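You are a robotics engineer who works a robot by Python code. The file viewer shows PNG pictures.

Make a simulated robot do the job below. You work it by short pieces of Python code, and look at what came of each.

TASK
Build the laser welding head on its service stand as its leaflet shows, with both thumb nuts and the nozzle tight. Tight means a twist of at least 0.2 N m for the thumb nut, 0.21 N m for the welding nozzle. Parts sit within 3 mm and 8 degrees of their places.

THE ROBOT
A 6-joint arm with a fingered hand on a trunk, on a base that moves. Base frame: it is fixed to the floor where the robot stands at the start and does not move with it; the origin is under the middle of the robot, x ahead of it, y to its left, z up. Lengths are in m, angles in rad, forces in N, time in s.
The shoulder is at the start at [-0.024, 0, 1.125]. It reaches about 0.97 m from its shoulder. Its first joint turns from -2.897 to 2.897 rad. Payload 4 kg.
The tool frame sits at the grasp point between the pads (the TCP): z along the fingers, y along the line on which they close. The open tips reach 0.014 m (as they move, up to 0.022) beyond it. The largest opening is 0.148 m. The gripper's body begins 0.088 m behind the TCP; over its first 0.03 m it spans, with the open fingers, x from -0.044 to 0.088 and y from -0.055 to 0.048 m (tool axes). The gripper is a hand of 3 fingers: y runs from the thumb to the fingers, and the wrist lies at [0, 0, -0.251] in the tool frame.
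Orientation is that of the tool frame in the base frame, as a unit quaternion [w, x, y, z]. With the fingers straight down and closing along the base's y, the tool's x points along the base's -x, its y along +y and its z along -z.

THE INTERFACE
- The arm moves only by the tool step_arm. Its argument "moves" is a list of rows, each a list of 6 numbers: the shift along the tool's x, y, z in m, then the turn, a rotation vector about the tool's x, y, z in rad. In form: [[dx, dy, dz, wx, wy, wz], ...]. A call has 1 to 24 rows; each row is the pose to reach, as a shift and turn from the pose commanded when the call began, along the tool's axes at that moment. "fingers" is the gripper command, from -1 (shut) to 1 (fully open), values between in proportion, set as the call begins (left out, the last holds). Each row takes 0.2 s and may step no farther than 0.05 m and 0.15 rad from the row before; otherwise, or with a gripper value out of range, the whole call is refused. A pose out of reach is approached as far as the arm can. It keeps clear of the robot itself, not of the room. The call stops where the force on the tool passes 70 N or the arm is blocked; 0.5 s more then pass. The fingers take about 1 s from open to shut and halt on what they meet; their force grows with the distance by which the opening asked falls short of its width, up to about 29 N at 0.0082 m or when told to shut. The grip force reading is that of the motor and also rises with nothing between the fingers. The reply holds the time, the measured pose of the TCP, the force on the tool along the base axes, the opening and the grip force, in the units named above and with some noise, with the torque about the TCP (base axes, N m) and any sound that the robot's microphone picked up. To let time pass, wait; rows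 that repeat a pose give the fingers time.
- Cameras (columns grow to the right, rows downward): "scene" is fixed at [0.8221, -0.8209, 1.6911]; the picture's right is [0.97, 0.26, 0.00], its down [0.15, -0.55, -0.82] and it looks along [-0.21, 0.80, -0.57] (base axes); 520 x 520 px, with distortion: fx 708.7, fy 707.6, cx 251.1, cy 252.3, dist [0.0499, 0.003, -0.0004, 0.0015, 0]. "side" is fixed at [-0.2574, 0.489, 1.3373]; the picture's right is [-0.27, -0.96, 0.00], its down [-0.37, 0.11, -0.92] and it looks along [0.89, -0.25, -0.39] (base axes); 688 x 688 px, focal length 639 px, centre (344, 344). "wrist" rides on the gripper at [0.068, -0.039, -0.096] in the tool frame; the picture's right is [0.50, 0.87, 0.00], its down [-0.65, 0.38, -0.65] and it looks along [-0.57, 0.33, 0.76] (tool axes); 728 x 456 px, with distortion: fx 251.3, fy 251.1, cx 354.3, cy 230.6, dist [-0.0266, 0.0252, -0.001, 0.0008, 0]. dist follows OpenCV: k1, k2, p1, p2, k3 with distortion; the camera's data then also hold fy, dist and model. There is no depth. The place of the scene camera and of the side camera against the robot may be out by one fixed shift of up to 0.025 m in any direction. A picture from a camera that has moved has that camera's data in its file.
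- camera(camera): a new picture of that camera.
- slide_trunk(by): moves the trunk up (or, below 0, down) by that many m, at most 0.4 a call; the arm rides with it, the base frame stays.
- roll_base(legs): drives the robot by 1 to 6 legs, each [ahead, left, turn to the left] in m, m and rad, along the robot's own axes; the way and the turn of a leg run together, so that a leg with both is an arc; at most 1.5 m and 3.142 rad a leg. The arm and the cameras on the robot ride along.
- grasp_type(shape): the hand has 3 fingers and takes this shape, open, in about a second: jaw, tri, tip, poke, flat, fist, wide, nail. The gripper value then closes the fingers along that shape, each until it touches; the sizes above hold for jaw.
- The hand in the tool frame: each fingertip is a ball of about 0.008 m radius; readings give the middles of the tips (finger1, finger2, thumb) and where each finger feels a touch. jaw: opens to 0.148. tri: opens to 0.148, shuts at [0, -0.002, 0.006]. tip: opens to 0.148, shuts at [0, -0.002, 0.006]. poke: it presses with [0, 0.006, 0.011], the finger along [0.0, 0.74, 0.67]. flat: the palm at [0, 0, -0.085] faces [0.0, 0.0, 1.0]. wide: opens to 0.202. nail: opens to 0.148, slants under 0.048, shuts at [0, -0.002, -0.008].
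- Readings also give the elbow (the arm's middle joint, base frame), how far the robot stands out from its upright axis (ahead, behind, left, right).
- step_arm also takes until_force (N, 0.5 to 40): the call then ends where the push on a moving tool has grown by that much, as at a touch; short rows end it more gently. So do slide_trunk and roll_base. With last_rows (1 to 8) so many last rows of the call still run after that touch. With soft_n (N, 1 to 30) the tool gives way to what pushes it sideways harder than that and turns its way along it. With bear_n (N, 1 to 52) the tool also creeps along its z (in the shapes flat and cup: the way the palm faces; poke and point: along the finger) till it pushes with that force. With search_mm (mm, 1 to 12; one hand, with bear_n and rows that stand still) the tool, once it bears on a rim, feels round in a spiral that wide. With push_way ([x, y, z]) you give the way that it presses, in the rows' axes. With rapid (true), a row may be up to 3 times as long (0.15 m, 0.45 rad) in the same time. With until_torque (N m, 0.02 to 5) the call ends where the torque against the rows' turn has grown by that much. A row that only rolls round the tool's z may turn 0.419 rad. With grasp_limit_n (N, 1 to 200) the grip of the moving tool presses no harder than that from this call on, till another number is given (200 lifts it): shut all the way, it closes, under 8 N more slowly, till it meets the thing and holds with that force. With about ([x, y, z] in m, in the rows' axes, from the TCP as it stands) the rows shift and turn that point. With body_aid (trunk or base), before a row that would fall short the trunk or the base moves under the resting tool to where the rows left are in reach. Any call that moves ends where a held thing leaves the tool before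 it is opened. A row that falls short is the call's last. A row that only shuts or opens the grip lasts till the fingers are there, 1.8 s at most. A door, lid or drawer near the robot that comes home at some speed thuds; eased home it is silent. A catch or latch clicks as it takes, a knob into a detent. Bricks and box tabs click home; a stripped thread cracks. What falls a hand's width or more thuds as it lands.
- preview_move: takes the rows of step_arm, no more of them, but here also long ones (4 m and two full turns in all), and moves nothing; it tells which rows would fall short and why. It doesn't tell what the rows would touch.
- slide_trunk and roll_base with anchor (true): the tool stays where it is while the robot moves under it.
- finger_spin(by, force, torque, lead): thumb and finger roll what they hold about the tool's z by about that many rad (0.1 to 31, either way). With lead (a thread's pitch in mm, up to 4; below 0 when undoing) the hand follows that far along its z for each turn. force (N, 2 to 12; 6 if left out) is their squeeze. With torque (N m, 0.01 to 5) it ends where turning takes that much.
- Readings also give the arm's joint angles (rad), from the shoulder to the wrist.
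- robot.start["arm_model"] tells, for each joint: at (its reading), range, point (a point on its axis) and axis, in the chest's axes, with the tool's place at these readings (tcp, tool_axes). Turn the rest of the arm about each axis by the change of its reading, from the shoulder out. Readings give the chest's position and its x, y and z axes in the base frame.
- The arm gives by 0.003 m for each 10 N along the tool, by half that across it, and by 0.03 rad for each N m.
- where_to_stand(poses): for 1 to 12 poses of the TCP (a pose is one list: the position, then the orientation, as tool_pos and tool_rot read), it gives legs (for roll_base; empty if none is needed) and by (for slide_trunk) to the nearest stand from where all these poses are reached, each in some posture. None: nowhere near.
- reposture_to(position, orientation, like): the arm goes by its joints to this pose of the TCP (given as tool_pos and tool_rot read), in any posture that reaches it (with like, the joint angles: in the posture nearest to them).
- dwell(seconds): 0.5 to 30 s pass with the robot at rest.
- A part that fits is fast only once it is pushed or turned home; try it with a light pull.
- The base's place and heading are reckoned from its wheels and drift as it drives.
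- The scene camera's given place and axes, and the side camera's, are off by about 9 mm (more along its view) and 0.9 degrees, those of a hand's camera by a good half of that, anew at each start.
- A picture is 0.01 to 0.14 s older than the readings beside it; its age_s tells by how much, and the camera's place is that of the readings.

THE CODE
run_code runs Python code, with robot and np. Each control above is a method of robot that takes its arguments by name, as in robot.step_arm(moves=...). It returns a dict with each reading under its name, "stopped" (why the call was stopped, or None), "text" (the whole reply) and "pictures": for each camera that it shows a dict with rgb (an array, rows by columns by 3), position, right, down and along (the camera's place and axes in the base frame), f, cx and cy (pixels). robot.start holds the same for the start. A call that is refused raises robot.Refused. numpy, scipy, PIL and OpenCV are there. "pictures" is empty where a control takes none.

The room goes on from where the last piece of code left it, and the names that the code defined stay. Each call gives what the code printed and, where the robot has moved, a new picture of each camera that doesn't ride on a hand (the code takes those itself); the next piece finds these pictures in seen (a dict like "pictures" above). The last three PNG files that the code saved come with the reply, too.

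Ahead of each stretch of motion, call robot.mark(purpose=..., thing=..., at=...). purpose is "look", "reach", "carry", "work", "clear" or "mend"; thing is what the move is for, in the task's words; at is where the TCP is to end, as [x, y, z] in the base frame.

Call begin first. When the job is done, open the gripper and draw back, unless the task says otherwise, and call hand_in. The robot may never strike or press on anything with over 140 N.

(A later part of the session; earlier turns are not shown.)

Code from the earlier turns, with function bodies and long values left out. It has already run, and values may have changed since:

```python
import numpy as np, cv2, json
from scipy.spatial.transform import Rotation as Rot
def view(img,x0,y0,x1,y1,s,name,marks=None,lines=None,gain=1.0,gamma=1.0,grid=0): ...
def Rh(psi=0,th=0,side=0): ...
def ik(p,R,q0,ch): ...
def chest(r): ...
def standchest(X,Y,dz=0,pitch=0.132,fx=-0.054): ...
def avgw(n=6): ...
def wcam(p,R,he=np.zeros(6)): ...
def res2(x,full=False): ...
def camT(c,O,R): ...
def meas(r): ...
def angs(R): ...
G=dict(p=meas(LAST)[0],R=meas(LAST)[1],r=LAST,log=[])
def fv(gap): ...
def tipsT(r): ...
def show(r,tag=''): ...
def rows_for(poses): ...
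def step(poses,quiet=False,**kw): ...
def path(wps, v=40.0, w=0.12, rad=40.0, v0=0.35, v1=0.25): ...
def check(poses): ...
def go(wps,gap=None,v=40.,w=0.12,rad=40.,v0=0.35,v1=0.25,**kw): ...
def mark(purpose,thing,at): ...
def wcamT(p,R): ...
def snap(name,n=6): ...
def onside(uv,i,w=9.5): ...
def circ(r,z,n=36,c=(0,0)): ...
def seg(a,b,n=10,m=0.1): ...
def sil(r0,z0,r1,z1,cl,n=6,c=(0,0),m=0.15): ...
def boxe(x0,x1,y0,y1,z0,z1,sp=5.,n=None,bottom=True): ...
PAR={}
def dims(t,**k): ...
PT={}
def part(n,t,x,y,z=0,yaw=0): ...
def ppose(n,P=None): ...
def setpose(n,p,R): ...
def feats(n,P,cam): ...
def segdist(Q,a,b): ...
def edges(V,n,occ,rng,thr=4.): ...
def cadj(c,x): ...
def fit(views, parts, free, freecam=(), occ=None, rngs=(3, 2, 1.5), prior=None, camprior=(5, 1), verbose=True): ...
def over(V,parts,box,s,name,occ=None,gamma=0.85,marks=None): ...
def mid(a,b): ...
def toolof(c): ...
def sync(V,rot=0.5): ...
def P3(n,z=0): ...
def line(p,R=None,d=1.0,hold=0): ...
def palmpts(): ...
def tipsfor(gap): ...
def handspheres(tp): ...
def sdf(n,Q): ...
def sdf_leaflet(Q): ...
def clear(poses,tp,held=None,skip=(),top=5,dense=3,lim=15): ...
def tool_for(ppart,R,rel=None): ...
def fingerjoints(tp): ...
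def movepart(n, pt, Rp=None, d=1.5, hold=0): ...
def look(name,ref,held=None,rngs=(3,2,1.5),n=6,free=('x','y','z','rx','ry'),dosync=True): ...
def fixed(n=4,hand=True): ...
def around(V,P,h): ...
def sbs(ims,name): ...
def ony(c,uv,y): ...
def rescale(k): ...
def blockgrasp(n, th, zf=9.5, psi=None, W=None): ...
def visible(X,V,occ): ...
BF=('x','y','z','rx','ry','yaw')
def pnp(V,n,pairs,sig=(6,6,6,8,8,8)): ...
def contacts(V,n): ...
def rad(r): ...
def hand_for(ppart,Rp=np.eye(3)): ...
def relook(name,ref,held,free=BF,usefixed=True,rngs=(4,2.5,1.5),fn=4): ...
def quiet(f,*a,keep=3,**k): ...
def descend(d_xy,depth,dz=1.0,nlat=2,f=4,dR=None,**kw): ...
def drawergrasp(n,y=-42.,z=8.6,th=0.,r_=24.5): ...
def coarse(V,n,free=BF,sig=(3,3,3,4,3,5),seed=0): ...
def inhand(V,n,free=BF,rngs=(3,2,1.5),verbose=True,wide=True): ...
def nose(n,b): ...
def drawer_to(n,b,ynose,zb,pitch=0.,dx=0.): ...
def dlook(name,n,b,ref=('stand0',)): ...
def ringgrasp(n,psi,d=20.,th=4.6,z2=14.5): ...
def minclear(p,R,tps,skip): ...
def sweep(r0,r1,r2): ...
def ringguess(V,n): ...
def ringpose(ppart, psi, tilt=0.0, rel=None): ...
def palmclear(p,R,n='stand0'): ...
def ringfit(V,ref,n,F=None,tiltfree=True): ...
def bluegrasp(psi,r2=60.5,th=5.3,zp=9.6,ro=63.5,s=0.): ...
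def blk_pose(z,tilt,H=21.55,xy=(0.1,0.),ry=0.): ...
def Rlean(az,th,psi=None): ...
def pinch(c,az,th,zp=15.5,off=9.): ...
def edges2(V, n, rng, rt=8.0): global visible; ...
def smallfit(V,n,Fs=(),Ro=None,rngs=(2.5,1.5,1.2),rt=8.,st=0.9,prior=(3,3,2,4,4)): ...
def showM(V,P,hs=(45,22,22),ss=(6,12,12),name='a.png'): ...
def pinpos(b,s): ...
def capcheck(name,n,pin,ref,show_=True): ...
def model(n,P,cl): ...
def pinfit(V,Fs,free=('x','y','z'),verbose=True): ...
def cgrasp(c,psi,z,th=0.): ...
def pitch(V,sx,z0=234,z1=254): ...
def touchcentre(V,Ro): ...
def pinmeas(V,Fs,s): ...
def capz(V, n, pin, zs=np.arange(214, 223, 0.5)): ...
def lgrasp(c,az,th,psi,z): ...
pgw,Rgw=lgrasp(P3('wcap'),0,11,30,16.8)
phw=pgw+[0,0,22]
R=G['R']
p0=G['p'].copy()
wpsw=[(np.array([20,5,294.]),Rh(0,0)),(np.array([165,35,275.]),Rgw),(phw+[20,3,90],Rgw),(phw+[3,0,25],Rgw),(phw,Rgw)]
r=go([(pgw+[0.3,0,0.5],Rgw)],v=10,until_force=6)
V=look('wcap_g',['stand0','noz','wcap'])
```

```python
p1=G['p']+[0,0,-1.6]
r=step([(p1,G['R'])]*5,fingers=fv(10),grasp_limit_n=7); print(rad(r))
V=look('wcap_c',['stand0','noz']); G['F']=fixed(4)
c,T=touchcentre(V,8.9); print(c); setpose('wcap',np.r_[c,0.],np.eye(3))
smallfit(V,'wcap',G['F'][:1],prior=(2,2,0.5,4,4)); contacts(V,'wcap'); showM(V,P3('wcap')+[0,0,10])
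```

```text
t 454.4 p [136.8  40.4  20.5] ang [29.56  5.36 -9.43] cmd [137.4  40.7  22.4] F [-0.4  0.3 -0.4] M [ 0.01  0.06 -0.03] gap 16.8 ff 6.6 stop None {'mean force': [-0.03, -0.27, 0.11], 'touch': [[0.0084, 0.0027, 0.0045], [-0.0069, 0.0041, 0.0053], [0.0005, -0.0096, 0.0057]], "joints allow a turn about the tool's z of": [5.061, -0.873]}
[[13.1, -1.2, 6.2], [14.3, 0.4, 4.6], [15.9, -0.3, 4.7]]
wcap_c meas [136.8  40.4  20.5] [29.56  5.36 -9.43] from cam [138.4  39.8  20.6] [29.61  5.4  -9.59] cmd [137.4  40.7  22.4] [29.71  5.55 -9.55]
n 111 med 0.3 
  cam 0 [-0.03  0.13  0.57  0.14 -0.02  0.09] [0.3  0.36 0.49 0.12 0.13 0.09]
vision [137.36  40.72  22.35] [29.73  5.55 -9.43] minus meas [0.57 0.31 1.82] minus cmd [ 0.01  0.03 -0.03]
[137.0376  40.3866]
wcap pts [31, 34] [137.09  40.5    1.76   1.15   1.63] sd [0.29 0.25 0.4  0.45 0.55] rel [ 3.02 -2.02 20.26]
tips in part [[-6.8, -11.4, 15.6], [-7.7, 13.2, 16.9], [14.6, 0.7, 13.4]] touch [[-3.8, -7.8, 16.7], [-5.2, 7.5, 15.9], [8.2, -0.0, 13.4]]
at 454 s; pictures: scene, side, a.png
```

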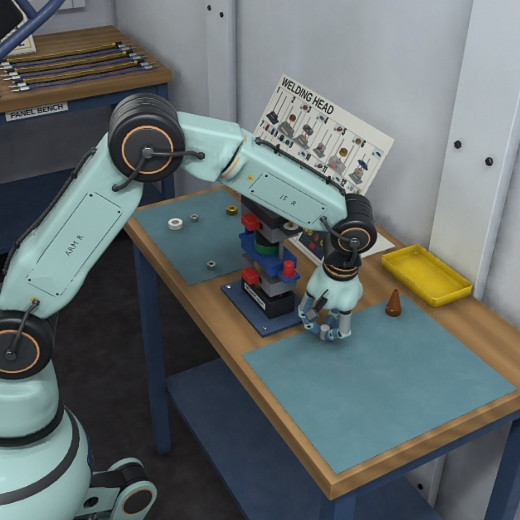

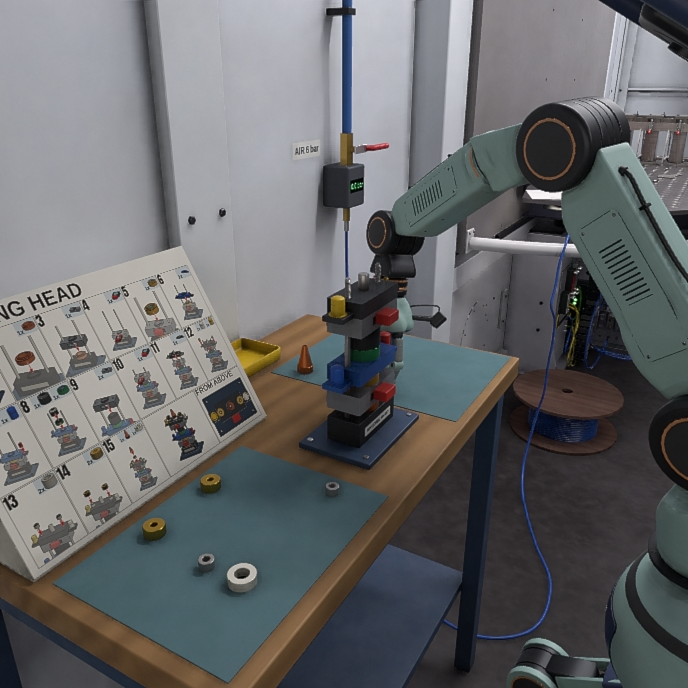

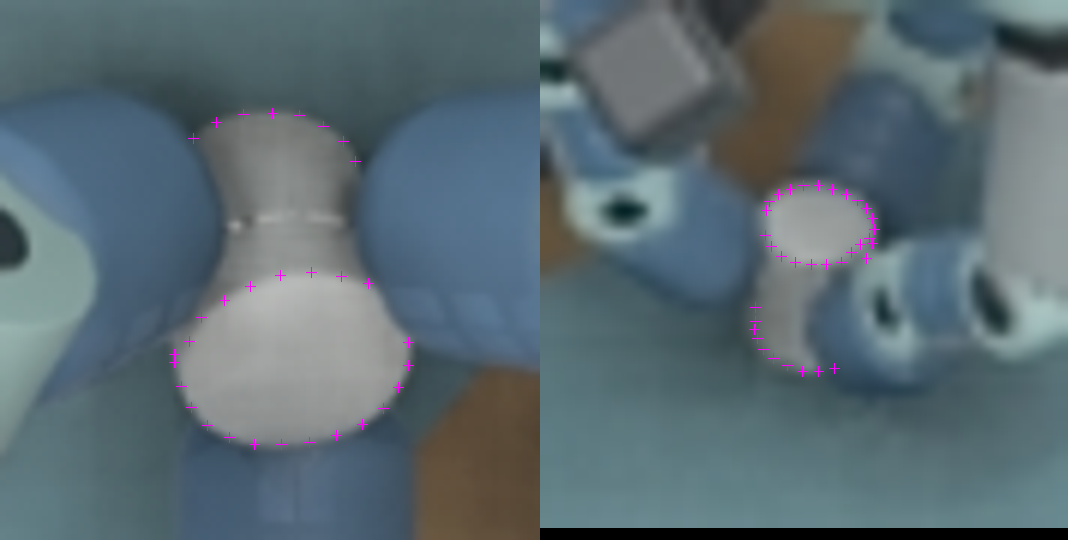

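```python
pin=pinpos('tp',1); pin[2]=PAR['tp.z']+PAR['ear.ph']; print(pin)
ph,Rhh=hand_for(pin+[0,0,7],np.eye(3)); print(ph,angs(Rhh))
wps=[(G['p']+[3,0,35],G['R']),(np.array([156,35,130.]),Rhh),(np.array([150,22,245.]),Rhh),(ph+[22,4,22],Rhh),(ph,Rhh)]
ps=path(wps,v=35,rad=30); tp=np.array(G['r']['fingertips'])*1000
print(len(ps),clear(ps[1:],tp,held='wcap',top=8,lim=25))
mark('carry','white cap',ph+[0,0,-20])
r=go(wps,gap=8,v=35,rad=30,v0=0.2,v1=0.2,grasp_limit_n=9); print(rad(r))
refW=['stand0','g1','dr2','bl','tp','rcap','ycap','noz','bush2']
V=look('wcap_hov',refW); G['F']=fixed(6)
fit([(V,refW)]+[(F,['tp']) for F in G['F']],None,['tp.'+a for a in BF],freecam=[0],rngs=(3,2,1.5),camprior=(2,0.4)); sync(V)
p,R=toolof(V['cam']); setpose('wcap',p+R@G['rel'][0],R@G['rel'][1])
smallfit(V,'wcap',G['F'],prior=(1,1,1,3,3),rngs=(3,2,1.5,1.2)); showM(V,P3('wcap')+[0,0,5]); contacts(V,'wcap')
q,M=pinmeas(V,G['F'],1); print('off',P3('wcap')-q-[0,0,14.6])
ims=[view(W['img'],*around(W,q+[0,0,8],h),s,None,gamma=0.8,marks=qq) for (W,i,qq,nr,w),h,s in zip(M,(45,22,22),(6,12,12))]; sbs(ims,'b.png')
```

```text
[ 71.6565   0.1    229.8281]
[ 71.3363   0.7345 257.4007] [29.62  3.71 -8.58]
12 HELD-tp 8.5@10; d0-stand0 11.4@10; t0-stand0 11.9@10; t1-stand0 12.1@10; d1-stand0 12.6@10; t2-tp 14.6@10; HELD-stand0 15.1@10; t0-tp 15.9@10
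 t 457.5 p [ 71.6  -1.3 256.8] ang [29.77  3.9  -8.85] cmd [ 71.3   0.7 257.4] F [0.3 0.1 0.1] M [-0.01 -0.01 -0.01] gap 16.3 ff 9.1 stop None {'touch': [[0.0072, 0.0033, 0.0049], [-0.0078, 0.0039, 0.005], [-0.0006, -0.0096, 0.0049]], "joints allow a turn about the tool's z of": [4.712, -1.047]}
[[13.1, -1.2, 6.2], [14.3, 0.4, 4.6], [14.8, 0.3, 5.5]]
wcap_hov meas [ 71.6  -1.3 256.8] [29.77  3.9  -8.85] from cam [ 71.6  -0.2 257.6] [29.8   3.85 -8.86] cmd [ 71.3   0.7 257.4] [29.62  3.71 -8.58]
n 487 med 0.26 
  cam 0 [-0.55 -1.77  2.86  0.1  -0.05  0.19] [0.18 0.16 0.21 0.03 0.04 0.04]
vision [ 70.77  -1.64 260.25] [29.92  3.88 -8.67] minus meas [-0.84 -0.32  3.43] minus cmd [-0.57 -2.38  2.85]
n 775 med 0.17 tp.x=0.16(0.17) tp.y=-0.06(0.13) tp.z=207.91(0.12) tp.rx=-0.15(0.27) tp.ry=-0.11(0.12) tp.yaw=0.59(0.12)
  cam 0 [ 0.33  0.12 -0.26 -0.01  0.06  0.04] [0.21 0.16 0.2  0.03 0.04 0.04]
vision [ 70.97  -1.56 260.03] [29.96  3.91 -8.72] minus meas [-0.64 -0.24  3.21] minus cmd [-0.37 -2.3   2.63]
wcap pts [20, 25, 25] [ 69.96  -1.05 237.42  -1.08   2.62] sd [0.31 0.23 0.21 0.88 0.87] rel [ 2.82 -0.58 22.46]
tips in part [[-6.3, -12.9, 17.1], [-7.3, 11.7, 18.9], [14.0, -1.3, 15.4]] touch [[-3.9, -8.1, 18.1], [-4.5, 6.9, 18.1], [8.9, -0.4, 16.6]]
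pin [35, 52, 5] [ 72.19   0.62 214.98] [0.11 0.11 0.23]
off [-2.2227 -1.6644  7.8379]
at 457 s; pictures: scene, side, a.png, b.png
```

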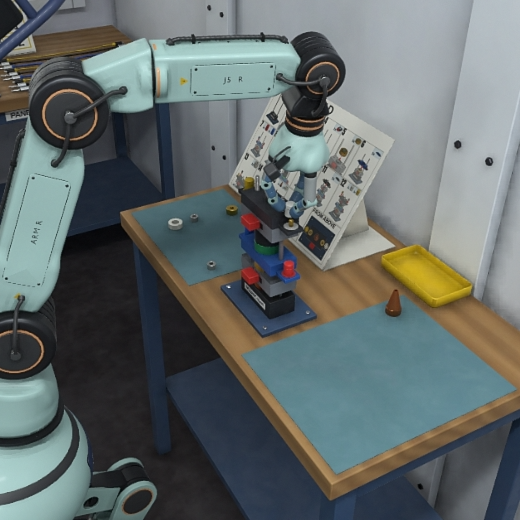

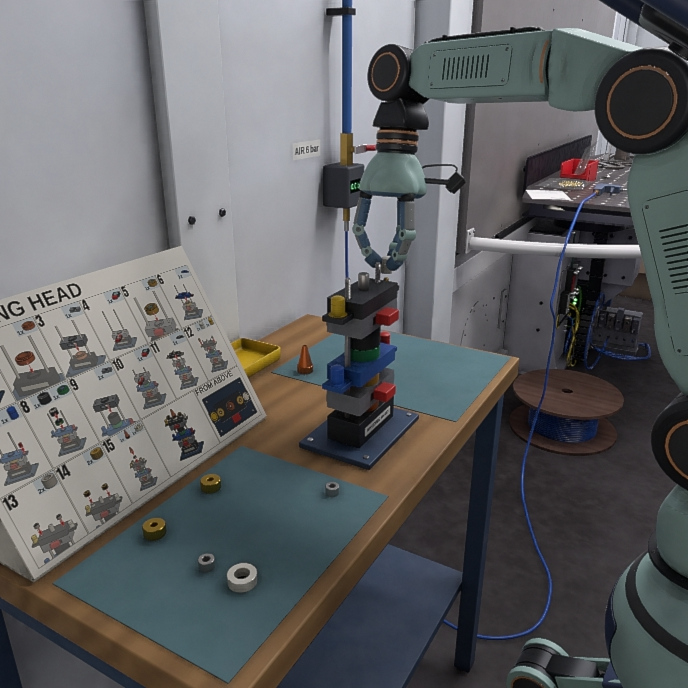

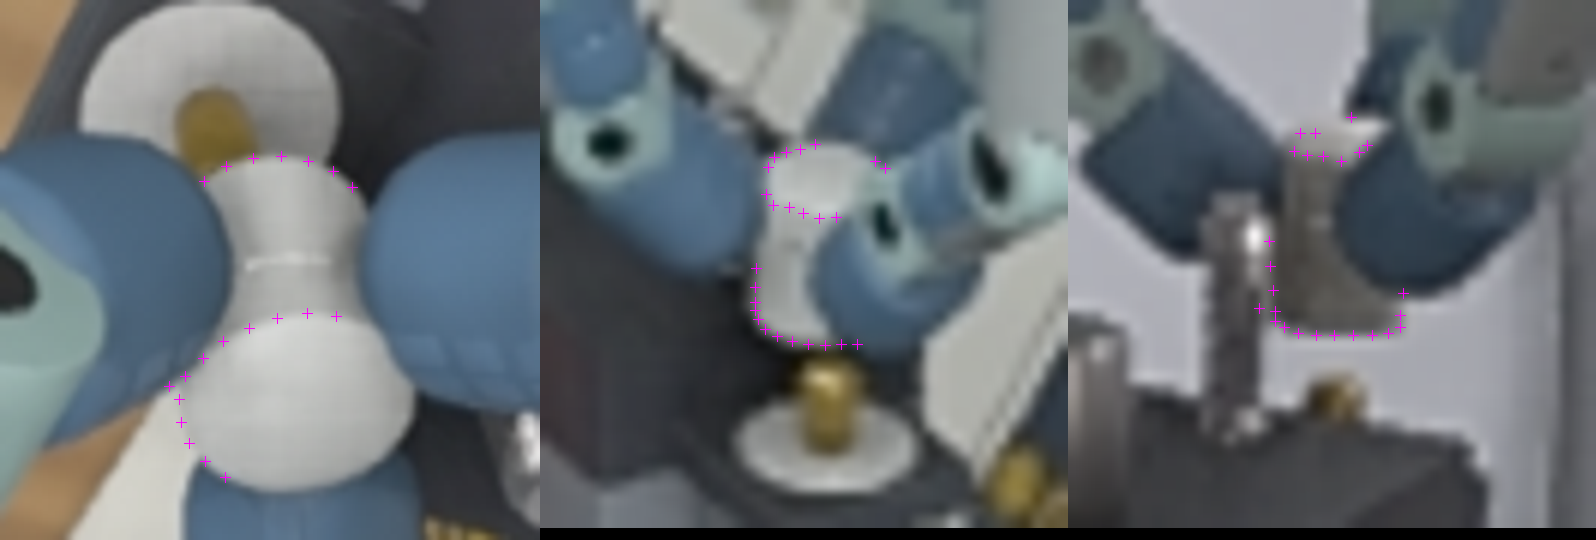

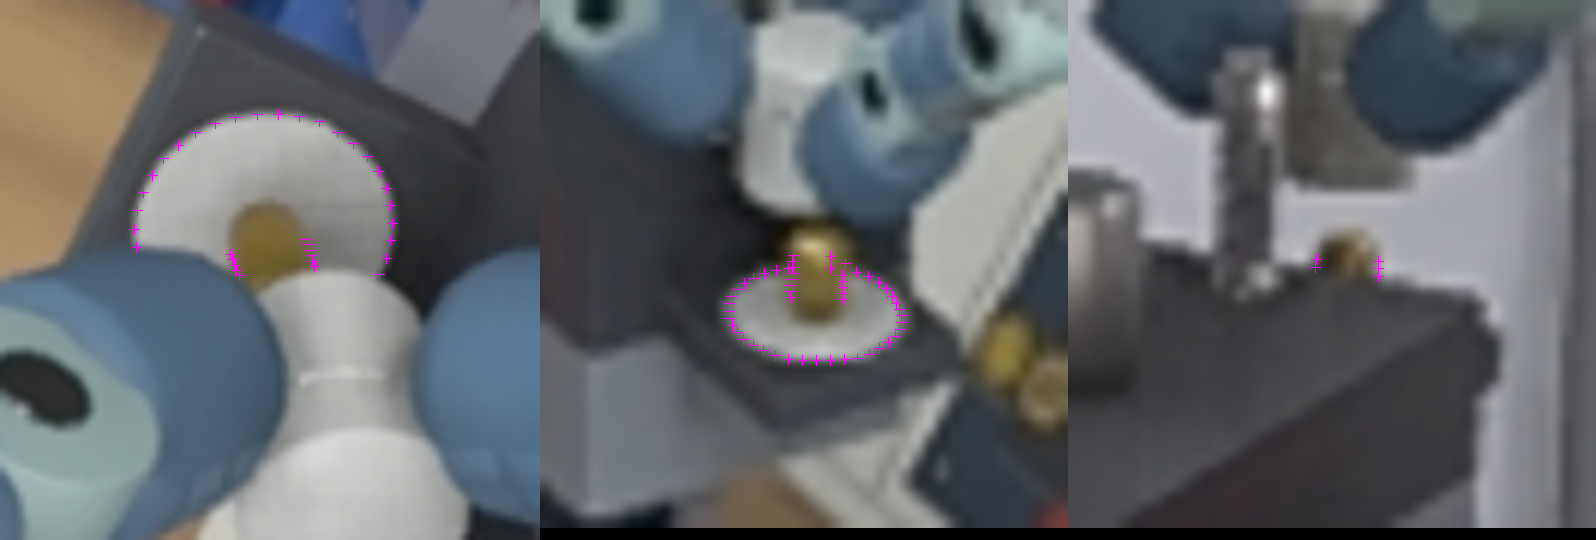

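```python
pin=q+[0,0,14.6]
pp,Rp=ppose('wcap'); tgt=pp+(pin-pp)*[0.8,0.8,0]; tgt[2]=pin[2]+2.6
Rt=Rot.from_rotvec(Rot.from_matrix(Rp).as_rotvec()*[0.2,0.2,1]).as_matrix()
r=step(movepart('wcap',tgt,Rt,d=2.0,hold=1),until_force=3)
V=capcheck('wcap_h2','wcap',pin,refW); q2,M=pinmeas(V,G['F'],1); print('off2',P3('wcap')-q2-[0,0,14.6])
```

```text
t 458.6 p [ 71.9  -1.6 251.7] ang [29.83  3.48 -6.2 ] cmd [ 71.9  -0.6 254.8] F [-0.7 -0.6 -0.5] M [ 0.    0.   -0.03] gap 16.6 ff 9.2 stop None {'touch': [[0.0071, 0.0036, 0.0049], [-0.0082, 0.0038, 0.0045], [-0.0004, -0.011, 0.0064]], "joints allow a turn about the tool's z of": [4.712, -1.047]}
wcap_h2 meas [ 71.9  -1.6 251.7] [29.83  3.48 -6.2 ] from cam [ 72.   -0.2 252. ] [29.9   3.64 -6.37] cmd [ 71.9  -0.6 254.8] [29.9   3.56 -6.48]
n 477 med 0.21 
  cam 0 [-0.39  0.12  0.58  0.06 -0.06  0.19] [0.15 0.14 0.18 0.03 0.03 0.04]
vision [ 71.43  -0.64 254.23] [30.07  3.59 -6.27] minus meas [-0.46  0.96  2.5 ] minus cmd [-0.49 -0.07 -0.58]
wcap pts [25, 24, 18] [ 71.37   0.02 231.94  -0.69   0.58] sd [0.21 0.15 0.19 0.5  0.54] rel [ 2.71 -0.79 22.12]
off [-0.81 -0.6   2.36] palm 84.1
pin [25, 52, 5] [ 72.16   0.64 214.92] [0.11 0.11 0.23]
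off2 [-0.7912 -0.6203  2.4203]
at 459 s; pictures: scene, side, a.png
```

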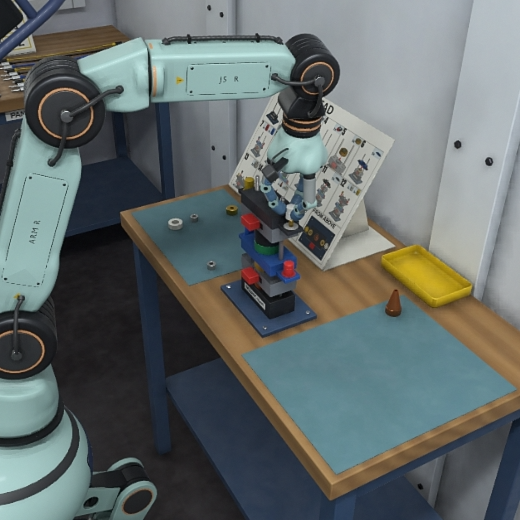

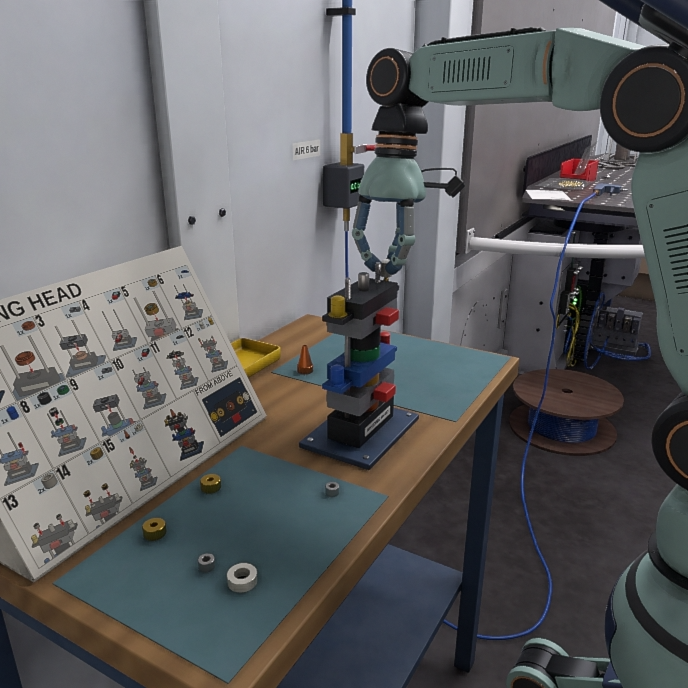

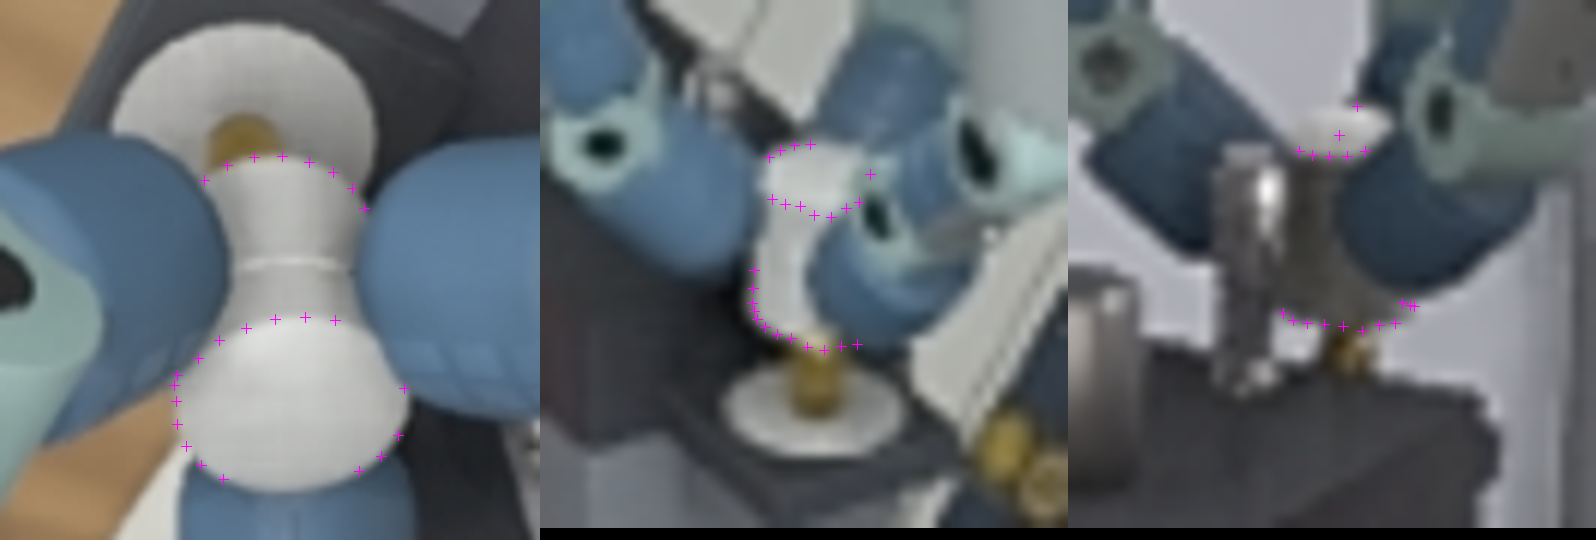

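```python
r=descend([0.7,0.6],16,dz=1.0,nlat=2,f=3.0); print(rad(r))
V=capcheck('wcap_d','wcap',pin,refW); contacts(V,'wcap')
```

```text
t 463.0 p [ 72.8   2.1 239.6] ang [29.83  3.48 -6.2 ] cmd [ 72.8   2.1 239.6] F [-0.3  0.4  2.5] M [-0.02 -0.04  0.02] gap 15.5 ff 8.8 stop stopped in row 18: the force on the tool changed by as much as was asked; the commanded pose now lies on the row's line, as far along as the tool got {'touch': [[0.0068, 0.002, 0.0039], [-0.0072, 0.0032, 0.0042], [0.0, -0.0107, 0.004]], "joints allow a turn about the tool's z of": [4.712, -1.047], 'stopped in row 18': "the force on the tool changed by as much as was asked; the commanded pose now lies on the row's line, as far along as the tool got"}
[[10.3, -0.6, 4.1], [9.7, 1.3, 3.8], [12.8, 0.3, 4.1]]
wcap_d meas [ 72.8   2.1 239.6] [29.83  3.48 -6.2 ] from cam [ 72.6   0.2 237.8] [29.86  3.59 -6.4 ] cmd [ 72.8   2.1 239.6] [29.83  3.48 -6.2 ]
n 448 med 0.23 
  cam 0 [ 0.05 -0.69  0.28  0.04  0.02  0.18] [0.16 0.14 0.15 0.03 0.03 0.04]
vision [ 72.6    0.95 239.6 ] [30.03  3.56 -6.26] minus meas [-0.23 -1.14 -0.02] minus cmd [-0.23 -1.14 -0.02]
wcap pts [17, 17, 5] [ 72.93   0.94 218.75   1.57   3.58] sd [0.36 0.3  0.4  0.96 1.05] rel [ 2.55 -1.46 20.65]
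off [  0.75   0.32 -10.82] palm 69.7
tips in part [[-6.5, -8.7, 17.2], [-5.5, 9.6, 17.0], [10.9, 0.1, 15.9]] touch [[-3.9, -6.3, 17.2], [-5.0, 7.7, 16.6], [8.8, 0.4, 16.1]]
at 463 s; pictures: scene, side, a.png
```

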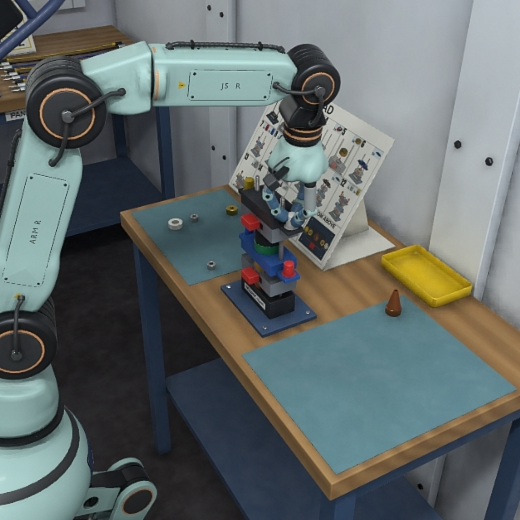

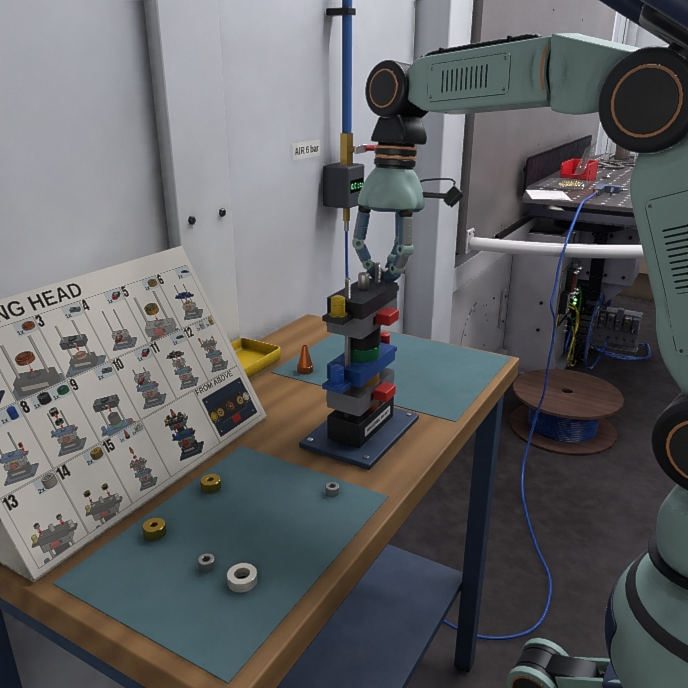

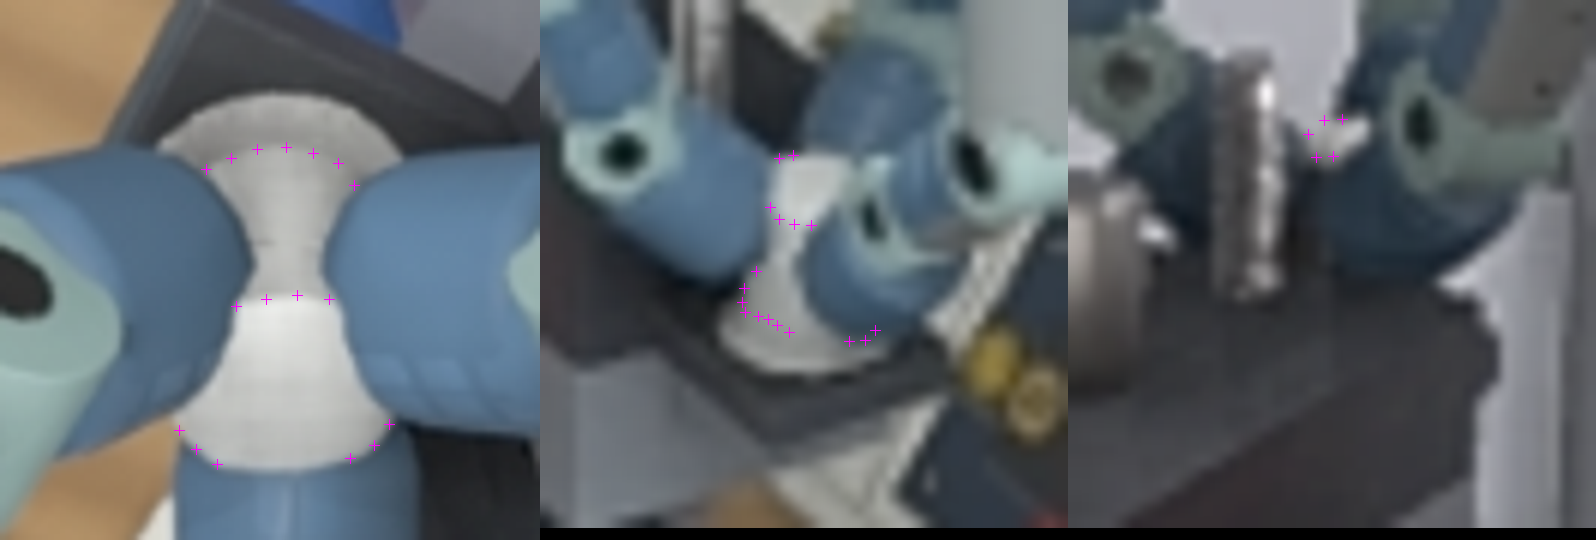

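```python
mark('work','white cap',G['p']+[0,0,-8])
p0=G['p'].copy(); R=G['R']
ps=[(p0,R)]*1+[(p0+[0,0,-k*0.85],R) for k in range(1,14)]
r=step(ps,fingers=-1,grasp_limit_n=17,until_force=13); print(rad(r))
V=look('wcap_p',refW); G['F']=fixed(6); capz(V,'wcap',pin); contacts(V,'wcap')
```

```text
t 465.9 p [ 73.1   1.2 231.5] ang [29.83  3.73 -6.25] cmd [ 72.6   0.9 228.6] F [-1.2 -2.1  9.6] M [-0.02  0.11 -0.01] gap 14.6 ff 16.8 stop None {'touch': [[0.0069, 0.0043, 0.0062], [-0.0071, 0.0064, 0.0058], [-0.0006, -0.011, 0.004]], "joints allow a turn about the tool's z of": [4.712, -1.047]}
[[10.0, 0.3, 4.2], [10.0, -2.4, 2.8], [12.2, 0.3, 4.5]]
wcap_p meas [ 73.1   1.2 231.5] [29.83  3.73 -6.25] from cam [ 71.4   0.6 230.5] [29.84  3.81 -6.36] cmd [ 72.6   0.9 228.6] [29.94  3.54 -6.26]
n 461 med 0.27 
  cam 0 [ 0.09 -0.09  2.93  0.03  0.09  0.22] [0.16 0.13 0.15 0.03 0.03 0.04]
vision [ 72.2    0.72 232.58] [30.09  3.76 -6.35] minus meas [-0.93 -0.52  1.06] minus cmd [-0.41 -0.22  4.03]
tips in part [[-7.1, -8.4, 10.1], [-8.8, 7.6, 11.2], [10.3, -0.3, 8.5]] touch [[-6.3, -6.9, 8.0], [-8.3, 7.2, 8.2], [9.1, 0.6, 9.0]]
at 466 s; pictures: scene, side, a.png
```

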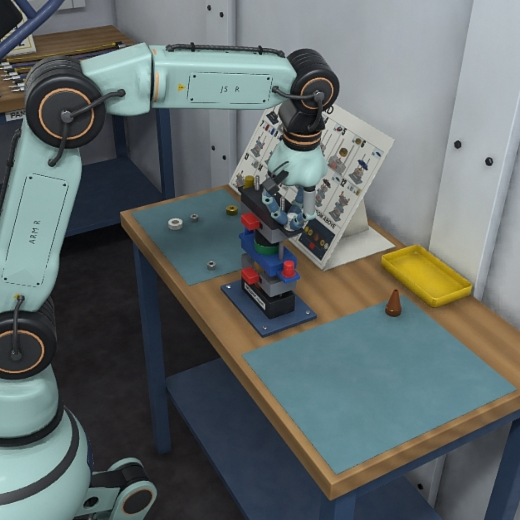

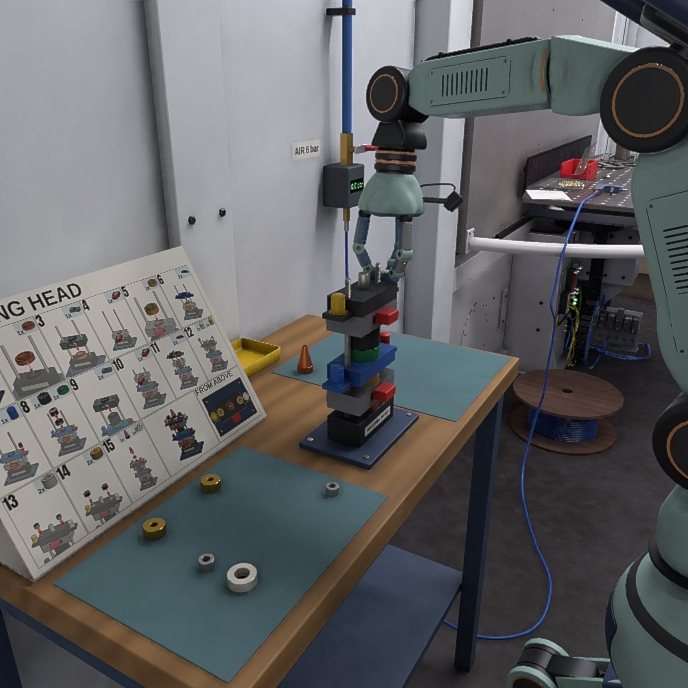

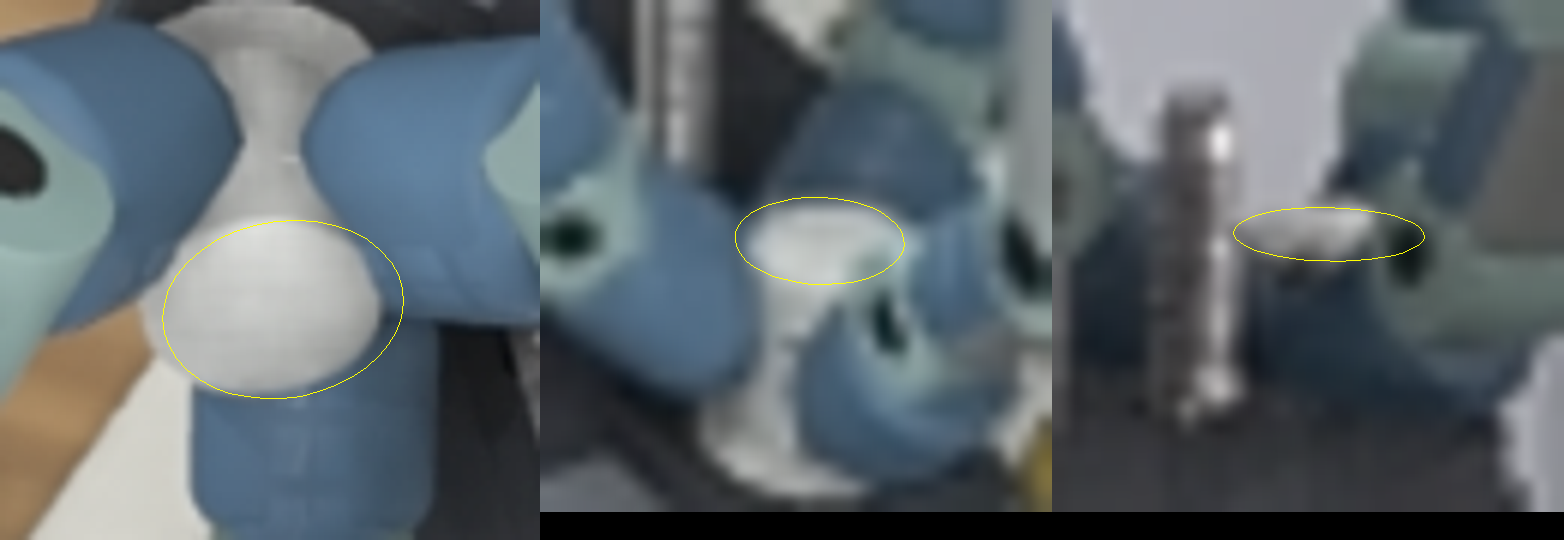

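```python
p0=G['p'].copy(); R=G['R']
ps=[(p0+[0.8*min(1,k/3),-0.4*min(1,k/3),-k*0.75],R) for k in range(1,8)]
r=step(ps,grasp_limit_n=19,until_force=7); print(rad(r))
V=look('wcap_p2',refW); G['F']=fixed(6); capz(V,'wcap',pin); contacts(V,'wcap')
```

```text
t 467.4 p [ 73.4   1.  231.2] ang [29.83  3.84 -6.48] cmd [ 73.4   1.  231.2] F [-2.8 -4.1  3. ] M [-0.08 -0.02 -0.05] gap 14.4 ff 19.1 stop stopped in row 5: the force on the tool changed by as much as was asked; the commanded pose now lies on the row's line, as far along as the tool got {'touch': [[0.0061, 0.0043, 0.0066], [-0.0057, 0.0065, 0.0044], [0.0002, -0.0099, 0.0035]], "joints allow a turn about the tool's z of": [4.712, -1.047], 'heard': 'snap', 'stopped in row 5': "the force on the tool changed by as much as was asked; the commanded pose now lies on the row's line, as far along as the tool got"}
[[8.9, 1.3, 4.5], [9.5, -2.4, 3.8], [12.2, 0.3, 4.5]]
wcap_p2 meas [ 73.4   1.  231.2] [29.83  3.84 -6.48] from cam [ 73.9   0.4 230.9] [29.85  3.93 -6.57] cmd [ 73.4   1.  231.2] [29.83  3.84 -6.48]
n 448 med 0.24 
  cam 0 [-0.78 -0.64  1.1   0.12  0.06  0.16] [0.16 0.14 0.14 0.03 0.03 0.04]
vision [ 72.46   0.25 232.43] [30.01  4.01 -6.5 ] minus meas [-0.95 -0.7   1.21] minus cmd [-0.95 -0.7   1.21]
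tips in part [[-7.3, -7.5, 9.7], [-8.3, 6.7, 10.2], [10.5, -0.8, 8.3]] touch [[-6.1, -6.5, 7.5], [-8.1, 5.3, 9.6], [8.3, -0.7, 9.5]]
at 467 s; pictures: scene, side, a.png
```

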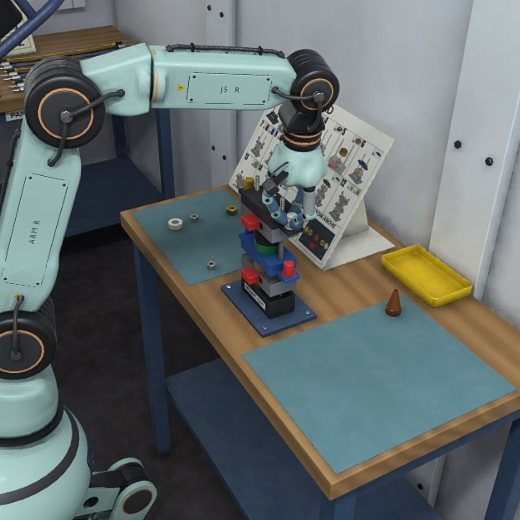

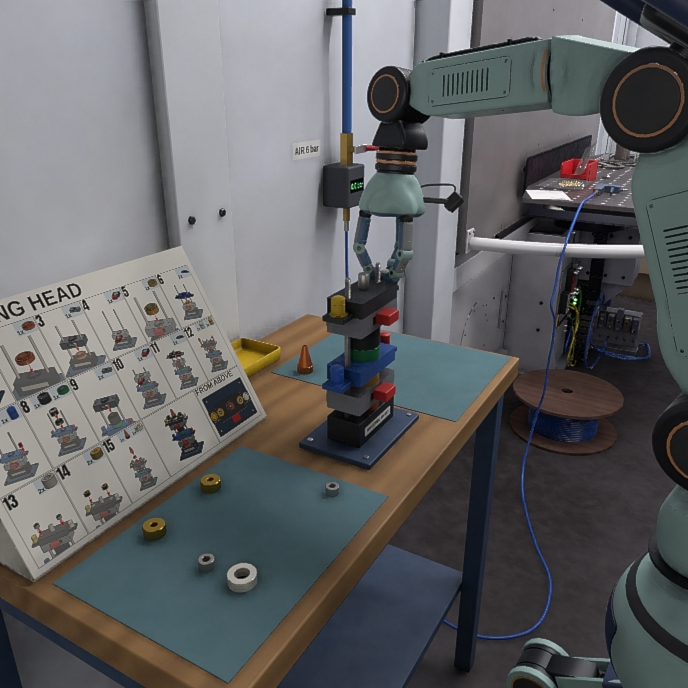

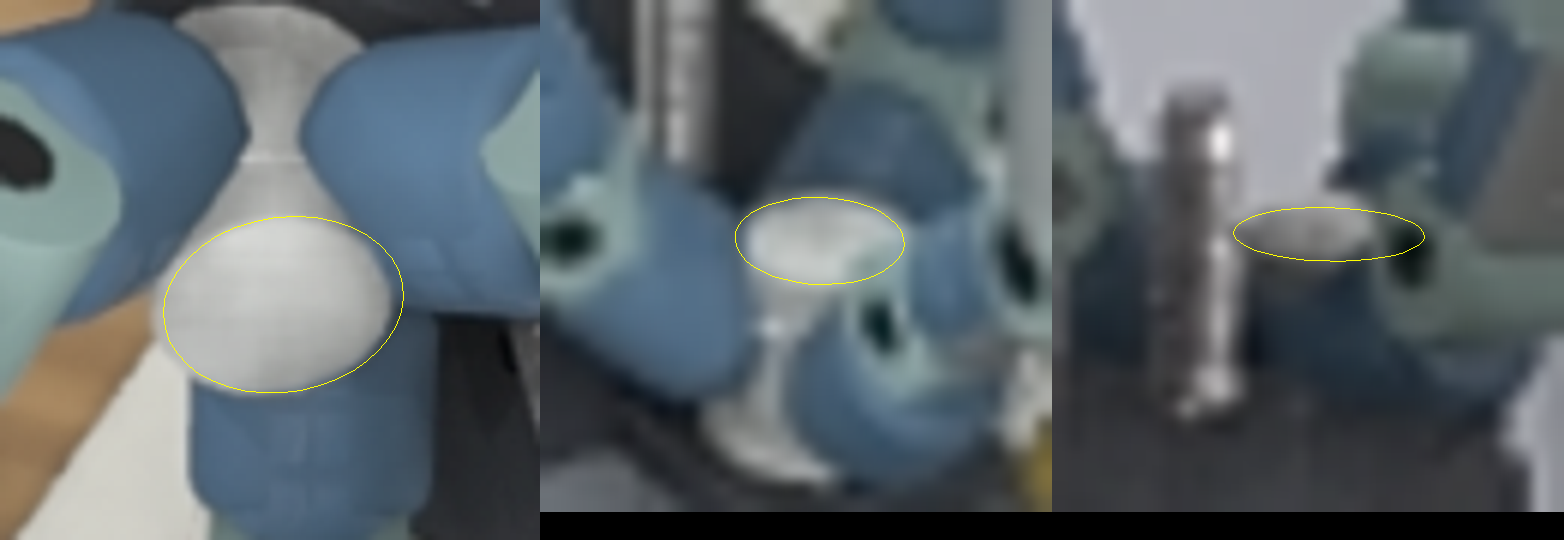

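```python
p0=G['p'].copy(); R=G['R']
ps=[(p0+[-0.6*min(1,k/2),-0.8*min(1,k/2),k*0.9],R) for k in range(1,9)]; ps+=[ps[-1]]*2
r=step(ps,grasp_limit_n=8); print(rad(r))
V=look('wcap_pull',refW); G['F']=fixed(6)
sv={k:PAR[k] for k in PAR if k.startswith('tp.')}
fit([(V,refW)]+[(F,['tp']) for F in G['F']],None,['tp.'+a for a in BF],freecam=[0],rngs=(3,2,1.5),camprior=(2,0.4))
setpose('wcap',pinpos('tp',1)+[0,0,1],np.eye(3)); print(pinpos('tp',1))
smallfit(V,'wcap',G['F'],prior=(1,1,2,2,2),rngs=(3,2,1.5,1.2)); showM(V,P3('wcap')+[0,0,15],hs=(45,22,22),ss=(6,12,12)); G.pop('rel'); contacts(V,'wcap')
```

```text
t 469.4 p [ 73.2   0.5 237.6] ang [29.73  3.22 -6.15] cmd [ 71.9  -0.5 239.6] F [-4.6 -2.6 -2.8] M [-0.01 -0.09 -0.03] gap 12.9 ff 8.2 stop None {'mean force': [-3.87, 1.51, -3.94], 'touch': [[0.0058, 0.0051, 0.0029], [-0.0073, 0.0073, 0.0045], [-0.0009, -0.0096, 0.0041]], "joints allow a turn about the tool's z of": [4.712, -1.047]}
[[10.2, 1.3, 4.2], [9.9, -1.8, 5.2], [12.2, 0.3, 4.5]]
wcap_pull meas [ 73.2   0.5 237.6] [29.73  3.22 -6.15] from cam [ 72.6   0.6 235.1] [29.76  3.31 -6.31] cmd [ 71.9  -0.5 239.6] [29.92  3.94 -6.51]
n 433 med 0.23 
  cam 0 [-0.04  0.3  -0.45 -0.05 -0.11  0.2 ] [0.17 0.14 0.16 0.03 0.03 0.04]
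vision [ 72.21  -0.04 237.72] [30.    3.39 -6.25] minus meas [-1.   -0.51  0.1 ] minus cmd [ 0.35  0.5  -1.91]
n 688 med 0.19 tp.x=1.01(0.22) tp.y=-0.20(0.15) tp.z=210.10(0.14) tp.rx=-0.34(0.27) tp.ry=-2.37(0.17) tp.yaw=0.84(0.18)
  cam 0 [ 0.05 -0.06  0.02  0.01  0.    0.  ] [0.16 0.14 0.15 0.03 0.03 0.04]
[ 72.6001   0.9025 220.3547]
wcap pts [21, 23, 11] [ 72.39   1.52 221.55   1.78  -1.22] sd [0.43 0.41 0.24 0.89 0.94] rel [ 2.67  0.37 16.06]
tips in part [[-6.5, -9.4, 13.3], [-7.0, 6.4, 11.8], [11.6, -1.6, 10.0]] touch [[-5.2, -7.0, 14.3], [-7.7, 6.1, 12.6], [9.1, -0.4, 10.8]]
at 469 s; pictures: scene, side, a.png
```

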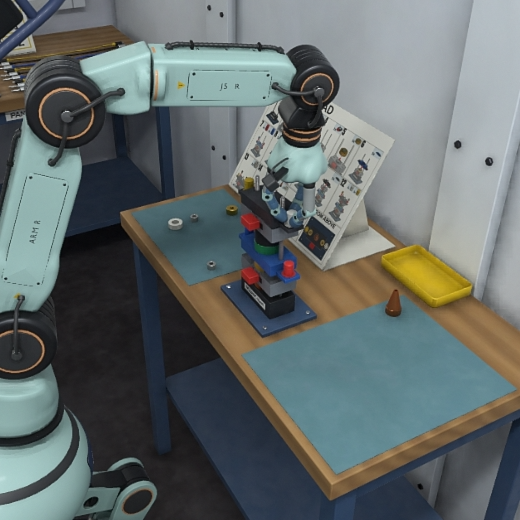

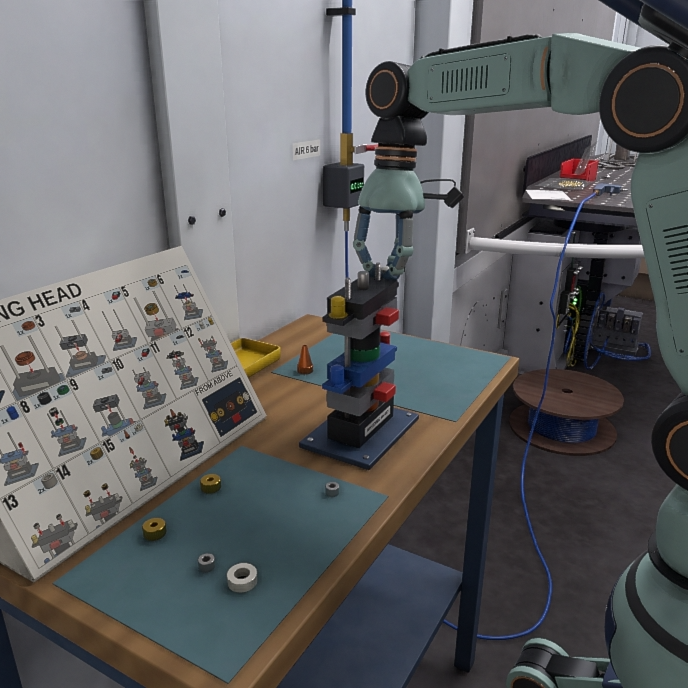

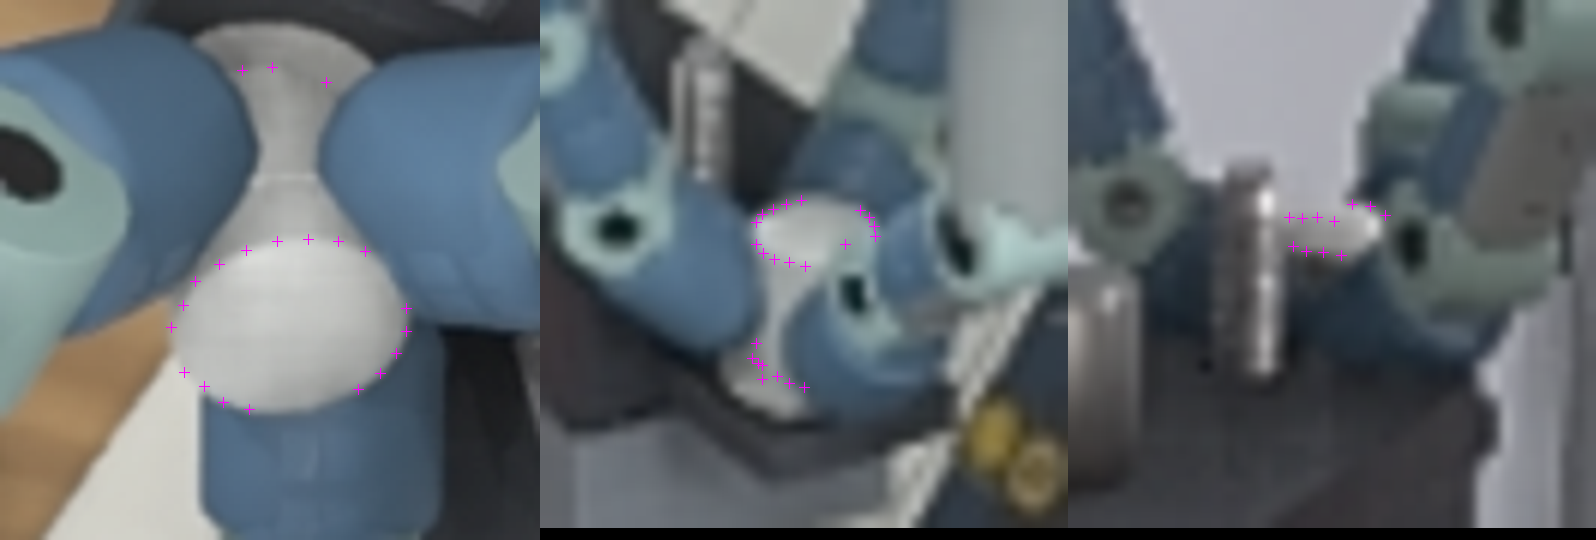

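```python
PAR.update(sv); PAR['tp.rx']=PAR['tp.ry']=0.; setpose('wcap',[72.2,0.5,216.4],np.eye(3))
print(fingerjoints(tipsfor(16))[2].round(1))
for psi in (30,22,15,38,45):
    pp,Rp=cgrasp([-44,0,229.4],psi,8.3)
    print(psi,'hold',clear([(pp+[0,0,30],Rp),(pp,Rp)],14,top=4),'| open',clear([(pp+[0,0,30],Rp),(pp,Rp)],26,top=4))
for th in (5,10):
    pp,Rp=lgrasp([-44,0,229.4],180,th,30,8.3+1.5)
    print('lean',th,'hold',clear([(pp+[0,0,30],Rp),(pp,Rp)],14,top=4),'| open',clear([(pp+[0,0,30],Rp),(pp,Rp)],26,top=4))
pgb,Rgb=cgrasp(P3('bush2'),30,8.3); phb=pgb+[0,0,20]
print('grasp',clear([(phb,Rgb),(pgb,Rgb)],30,top=8,lim=25))
```

```text
[[  0.  -36.  -90. ]
 [  0.  -54.8 -46. ]
 [  0.  -30.9 -13.7]
 [  0.  -15.6   6. ]]
30 hold f2-tp -2.7@1; d2-tp -1.7@1; t2-tp 0.3@1; t0-tp 0.3@1 | open d2-tp -5.7@1; f2-tp -5.2@1; t2-tp 0.3@1; t0-tp 0.3@1
22 hold f2-tp -2.0@1; d2-tp -1.0@1; t2-tp 0.3@1; t0-tp 0.3@1 | open f2-tp -4.8@1; d2-tp -4.7@1; t2-tp 0.3@1; t1-tp 0.3@1
15 hold f2-tp -0.2@1; t2-tp 0.3@1; t0-tp 0.3@1; t1-tp 0.3@1 | open f2-tp -2.9@1; d2-tp -2.3@1; t2-tp 0.3@1; t1-tp 0.3@1
38 hold f2-tp -2.0@1; d2-tp -1.0@1; t2-tp 0.3@1; t0-tp 0.3@1 | open f2-tp -4.7@1; d2-tp -4.7@1; t2-tp 0.3@1; t0-tp 0.3@1
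45 hold f2-tp -0.2@1; t2-tp 0.3@1; t0-tp 0.3@1; t1-tp 0.3@1 | open f2-tp -2.8@1; d2-tp -2.2@1; t2-tp 0.3@1; t0-tp 0.3@1
lean 5 hold t0-tp 1.1@1; t1-tp 1.1@1; f2-tp 1.4@1; d2-tp 2.0@1 | open d2-tp -2.1@1; f2-tp -0.4@1; t0-tp 0.9@1; t1-tp 0.9@1
lean 10 hold t0-tp 0.5@1; t1-tp 0.5@1; t2-stand0 2.5@1; t0-stand0 2.7@0 | open t0-tp -0.0@1; t1-tp -0.0@1; d2-tp 0.4@1; f2-tp 3.0@1
grasp t0-mat 0.3@1; t1-mat 0.3@1; t2-mat 0.3@1; t2-bush2 5.4@1; t0-bush2 5.4@1; t1-bush2 5.4@1; d0-mat 6.4@1; d1-mat 6.4@1
at 469 s; pictures: none, as the robot has not moved
```

```python
def mc(p,R,gap,skip=(),names=None):
    m=(1e9,'')
    for k,(X,rr) in handspheres(tipsfor(gap)).items():
        Q=X@R.T+p
        for n in (names or PT):
            if n in skip or np.linalg.norm(P3(n)[:2]-p[:2])>220: continue
            m=min(m,(round(sdf(n,Q).min()-rr,1),k+'-'+n))
    return m
for psi in (0,5,10,15,20,30):
    print(psi,[(h,mc(*cgrasp([-44,0,229.4+h],psi,8.3),24,names=['tp','ycap'])) for h in (1.5,3,4.5,6)])
```

```text
0 [(1.5, (np.float64(-1.9), 't0-ycap')), (3, (np.float64(-1.5), 't0-ycap')), (4.5, (np.float64(-0.8), 't0-ycap')), (6, (np.float64(0.2), 't0-ycap'))]
5 [(1.5, (np.float64(-0.3), 't0-ycap')), (3, (np.float64(0.1), 't0-ycap')), (4.5, (np.float64(0.7), 't0-ycap')), (6, (np.float64(1.4), 't0-ycap'))]
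10 [(1.5, (np.float64(0.4), 'f2-tp')), (3, (np.float64(1.4), 'f2-tp')), (4.5, (np.float64(2.0), 'd2-tp')), (6, (np.float64(2.7), 'd2-tp'))]
15 [(1.5, (np.float64(-1.5), 'f2-tp')), (3, (np.float64(-0.4), 'd2-tp')), (4.5, (np.float64(0.2), 'd2-tp')), (6, (np.float64(1.0), 'd2-tp'))]
20 [(1.5, (np.float64(-2.8), 'd2-tp')), (3, (np.float64(-1.9), 'd2-tp')), (4.5, (np.float64(-1.2), 'd2-tp')), (6, (np.float64(-0.3), 'd2-tp'))]
30 [(1.5, (np.float64(-4.0), 'd2-tp')), (3, (np.float64(-3.2), 'd2-tp')), (4.5, (np.float64(-2.4), 'd2-tp')), (6, (np.float64(-1.3), 'd2-tp'))]
at 469 s; pictures: none, as the robot has not moved
```

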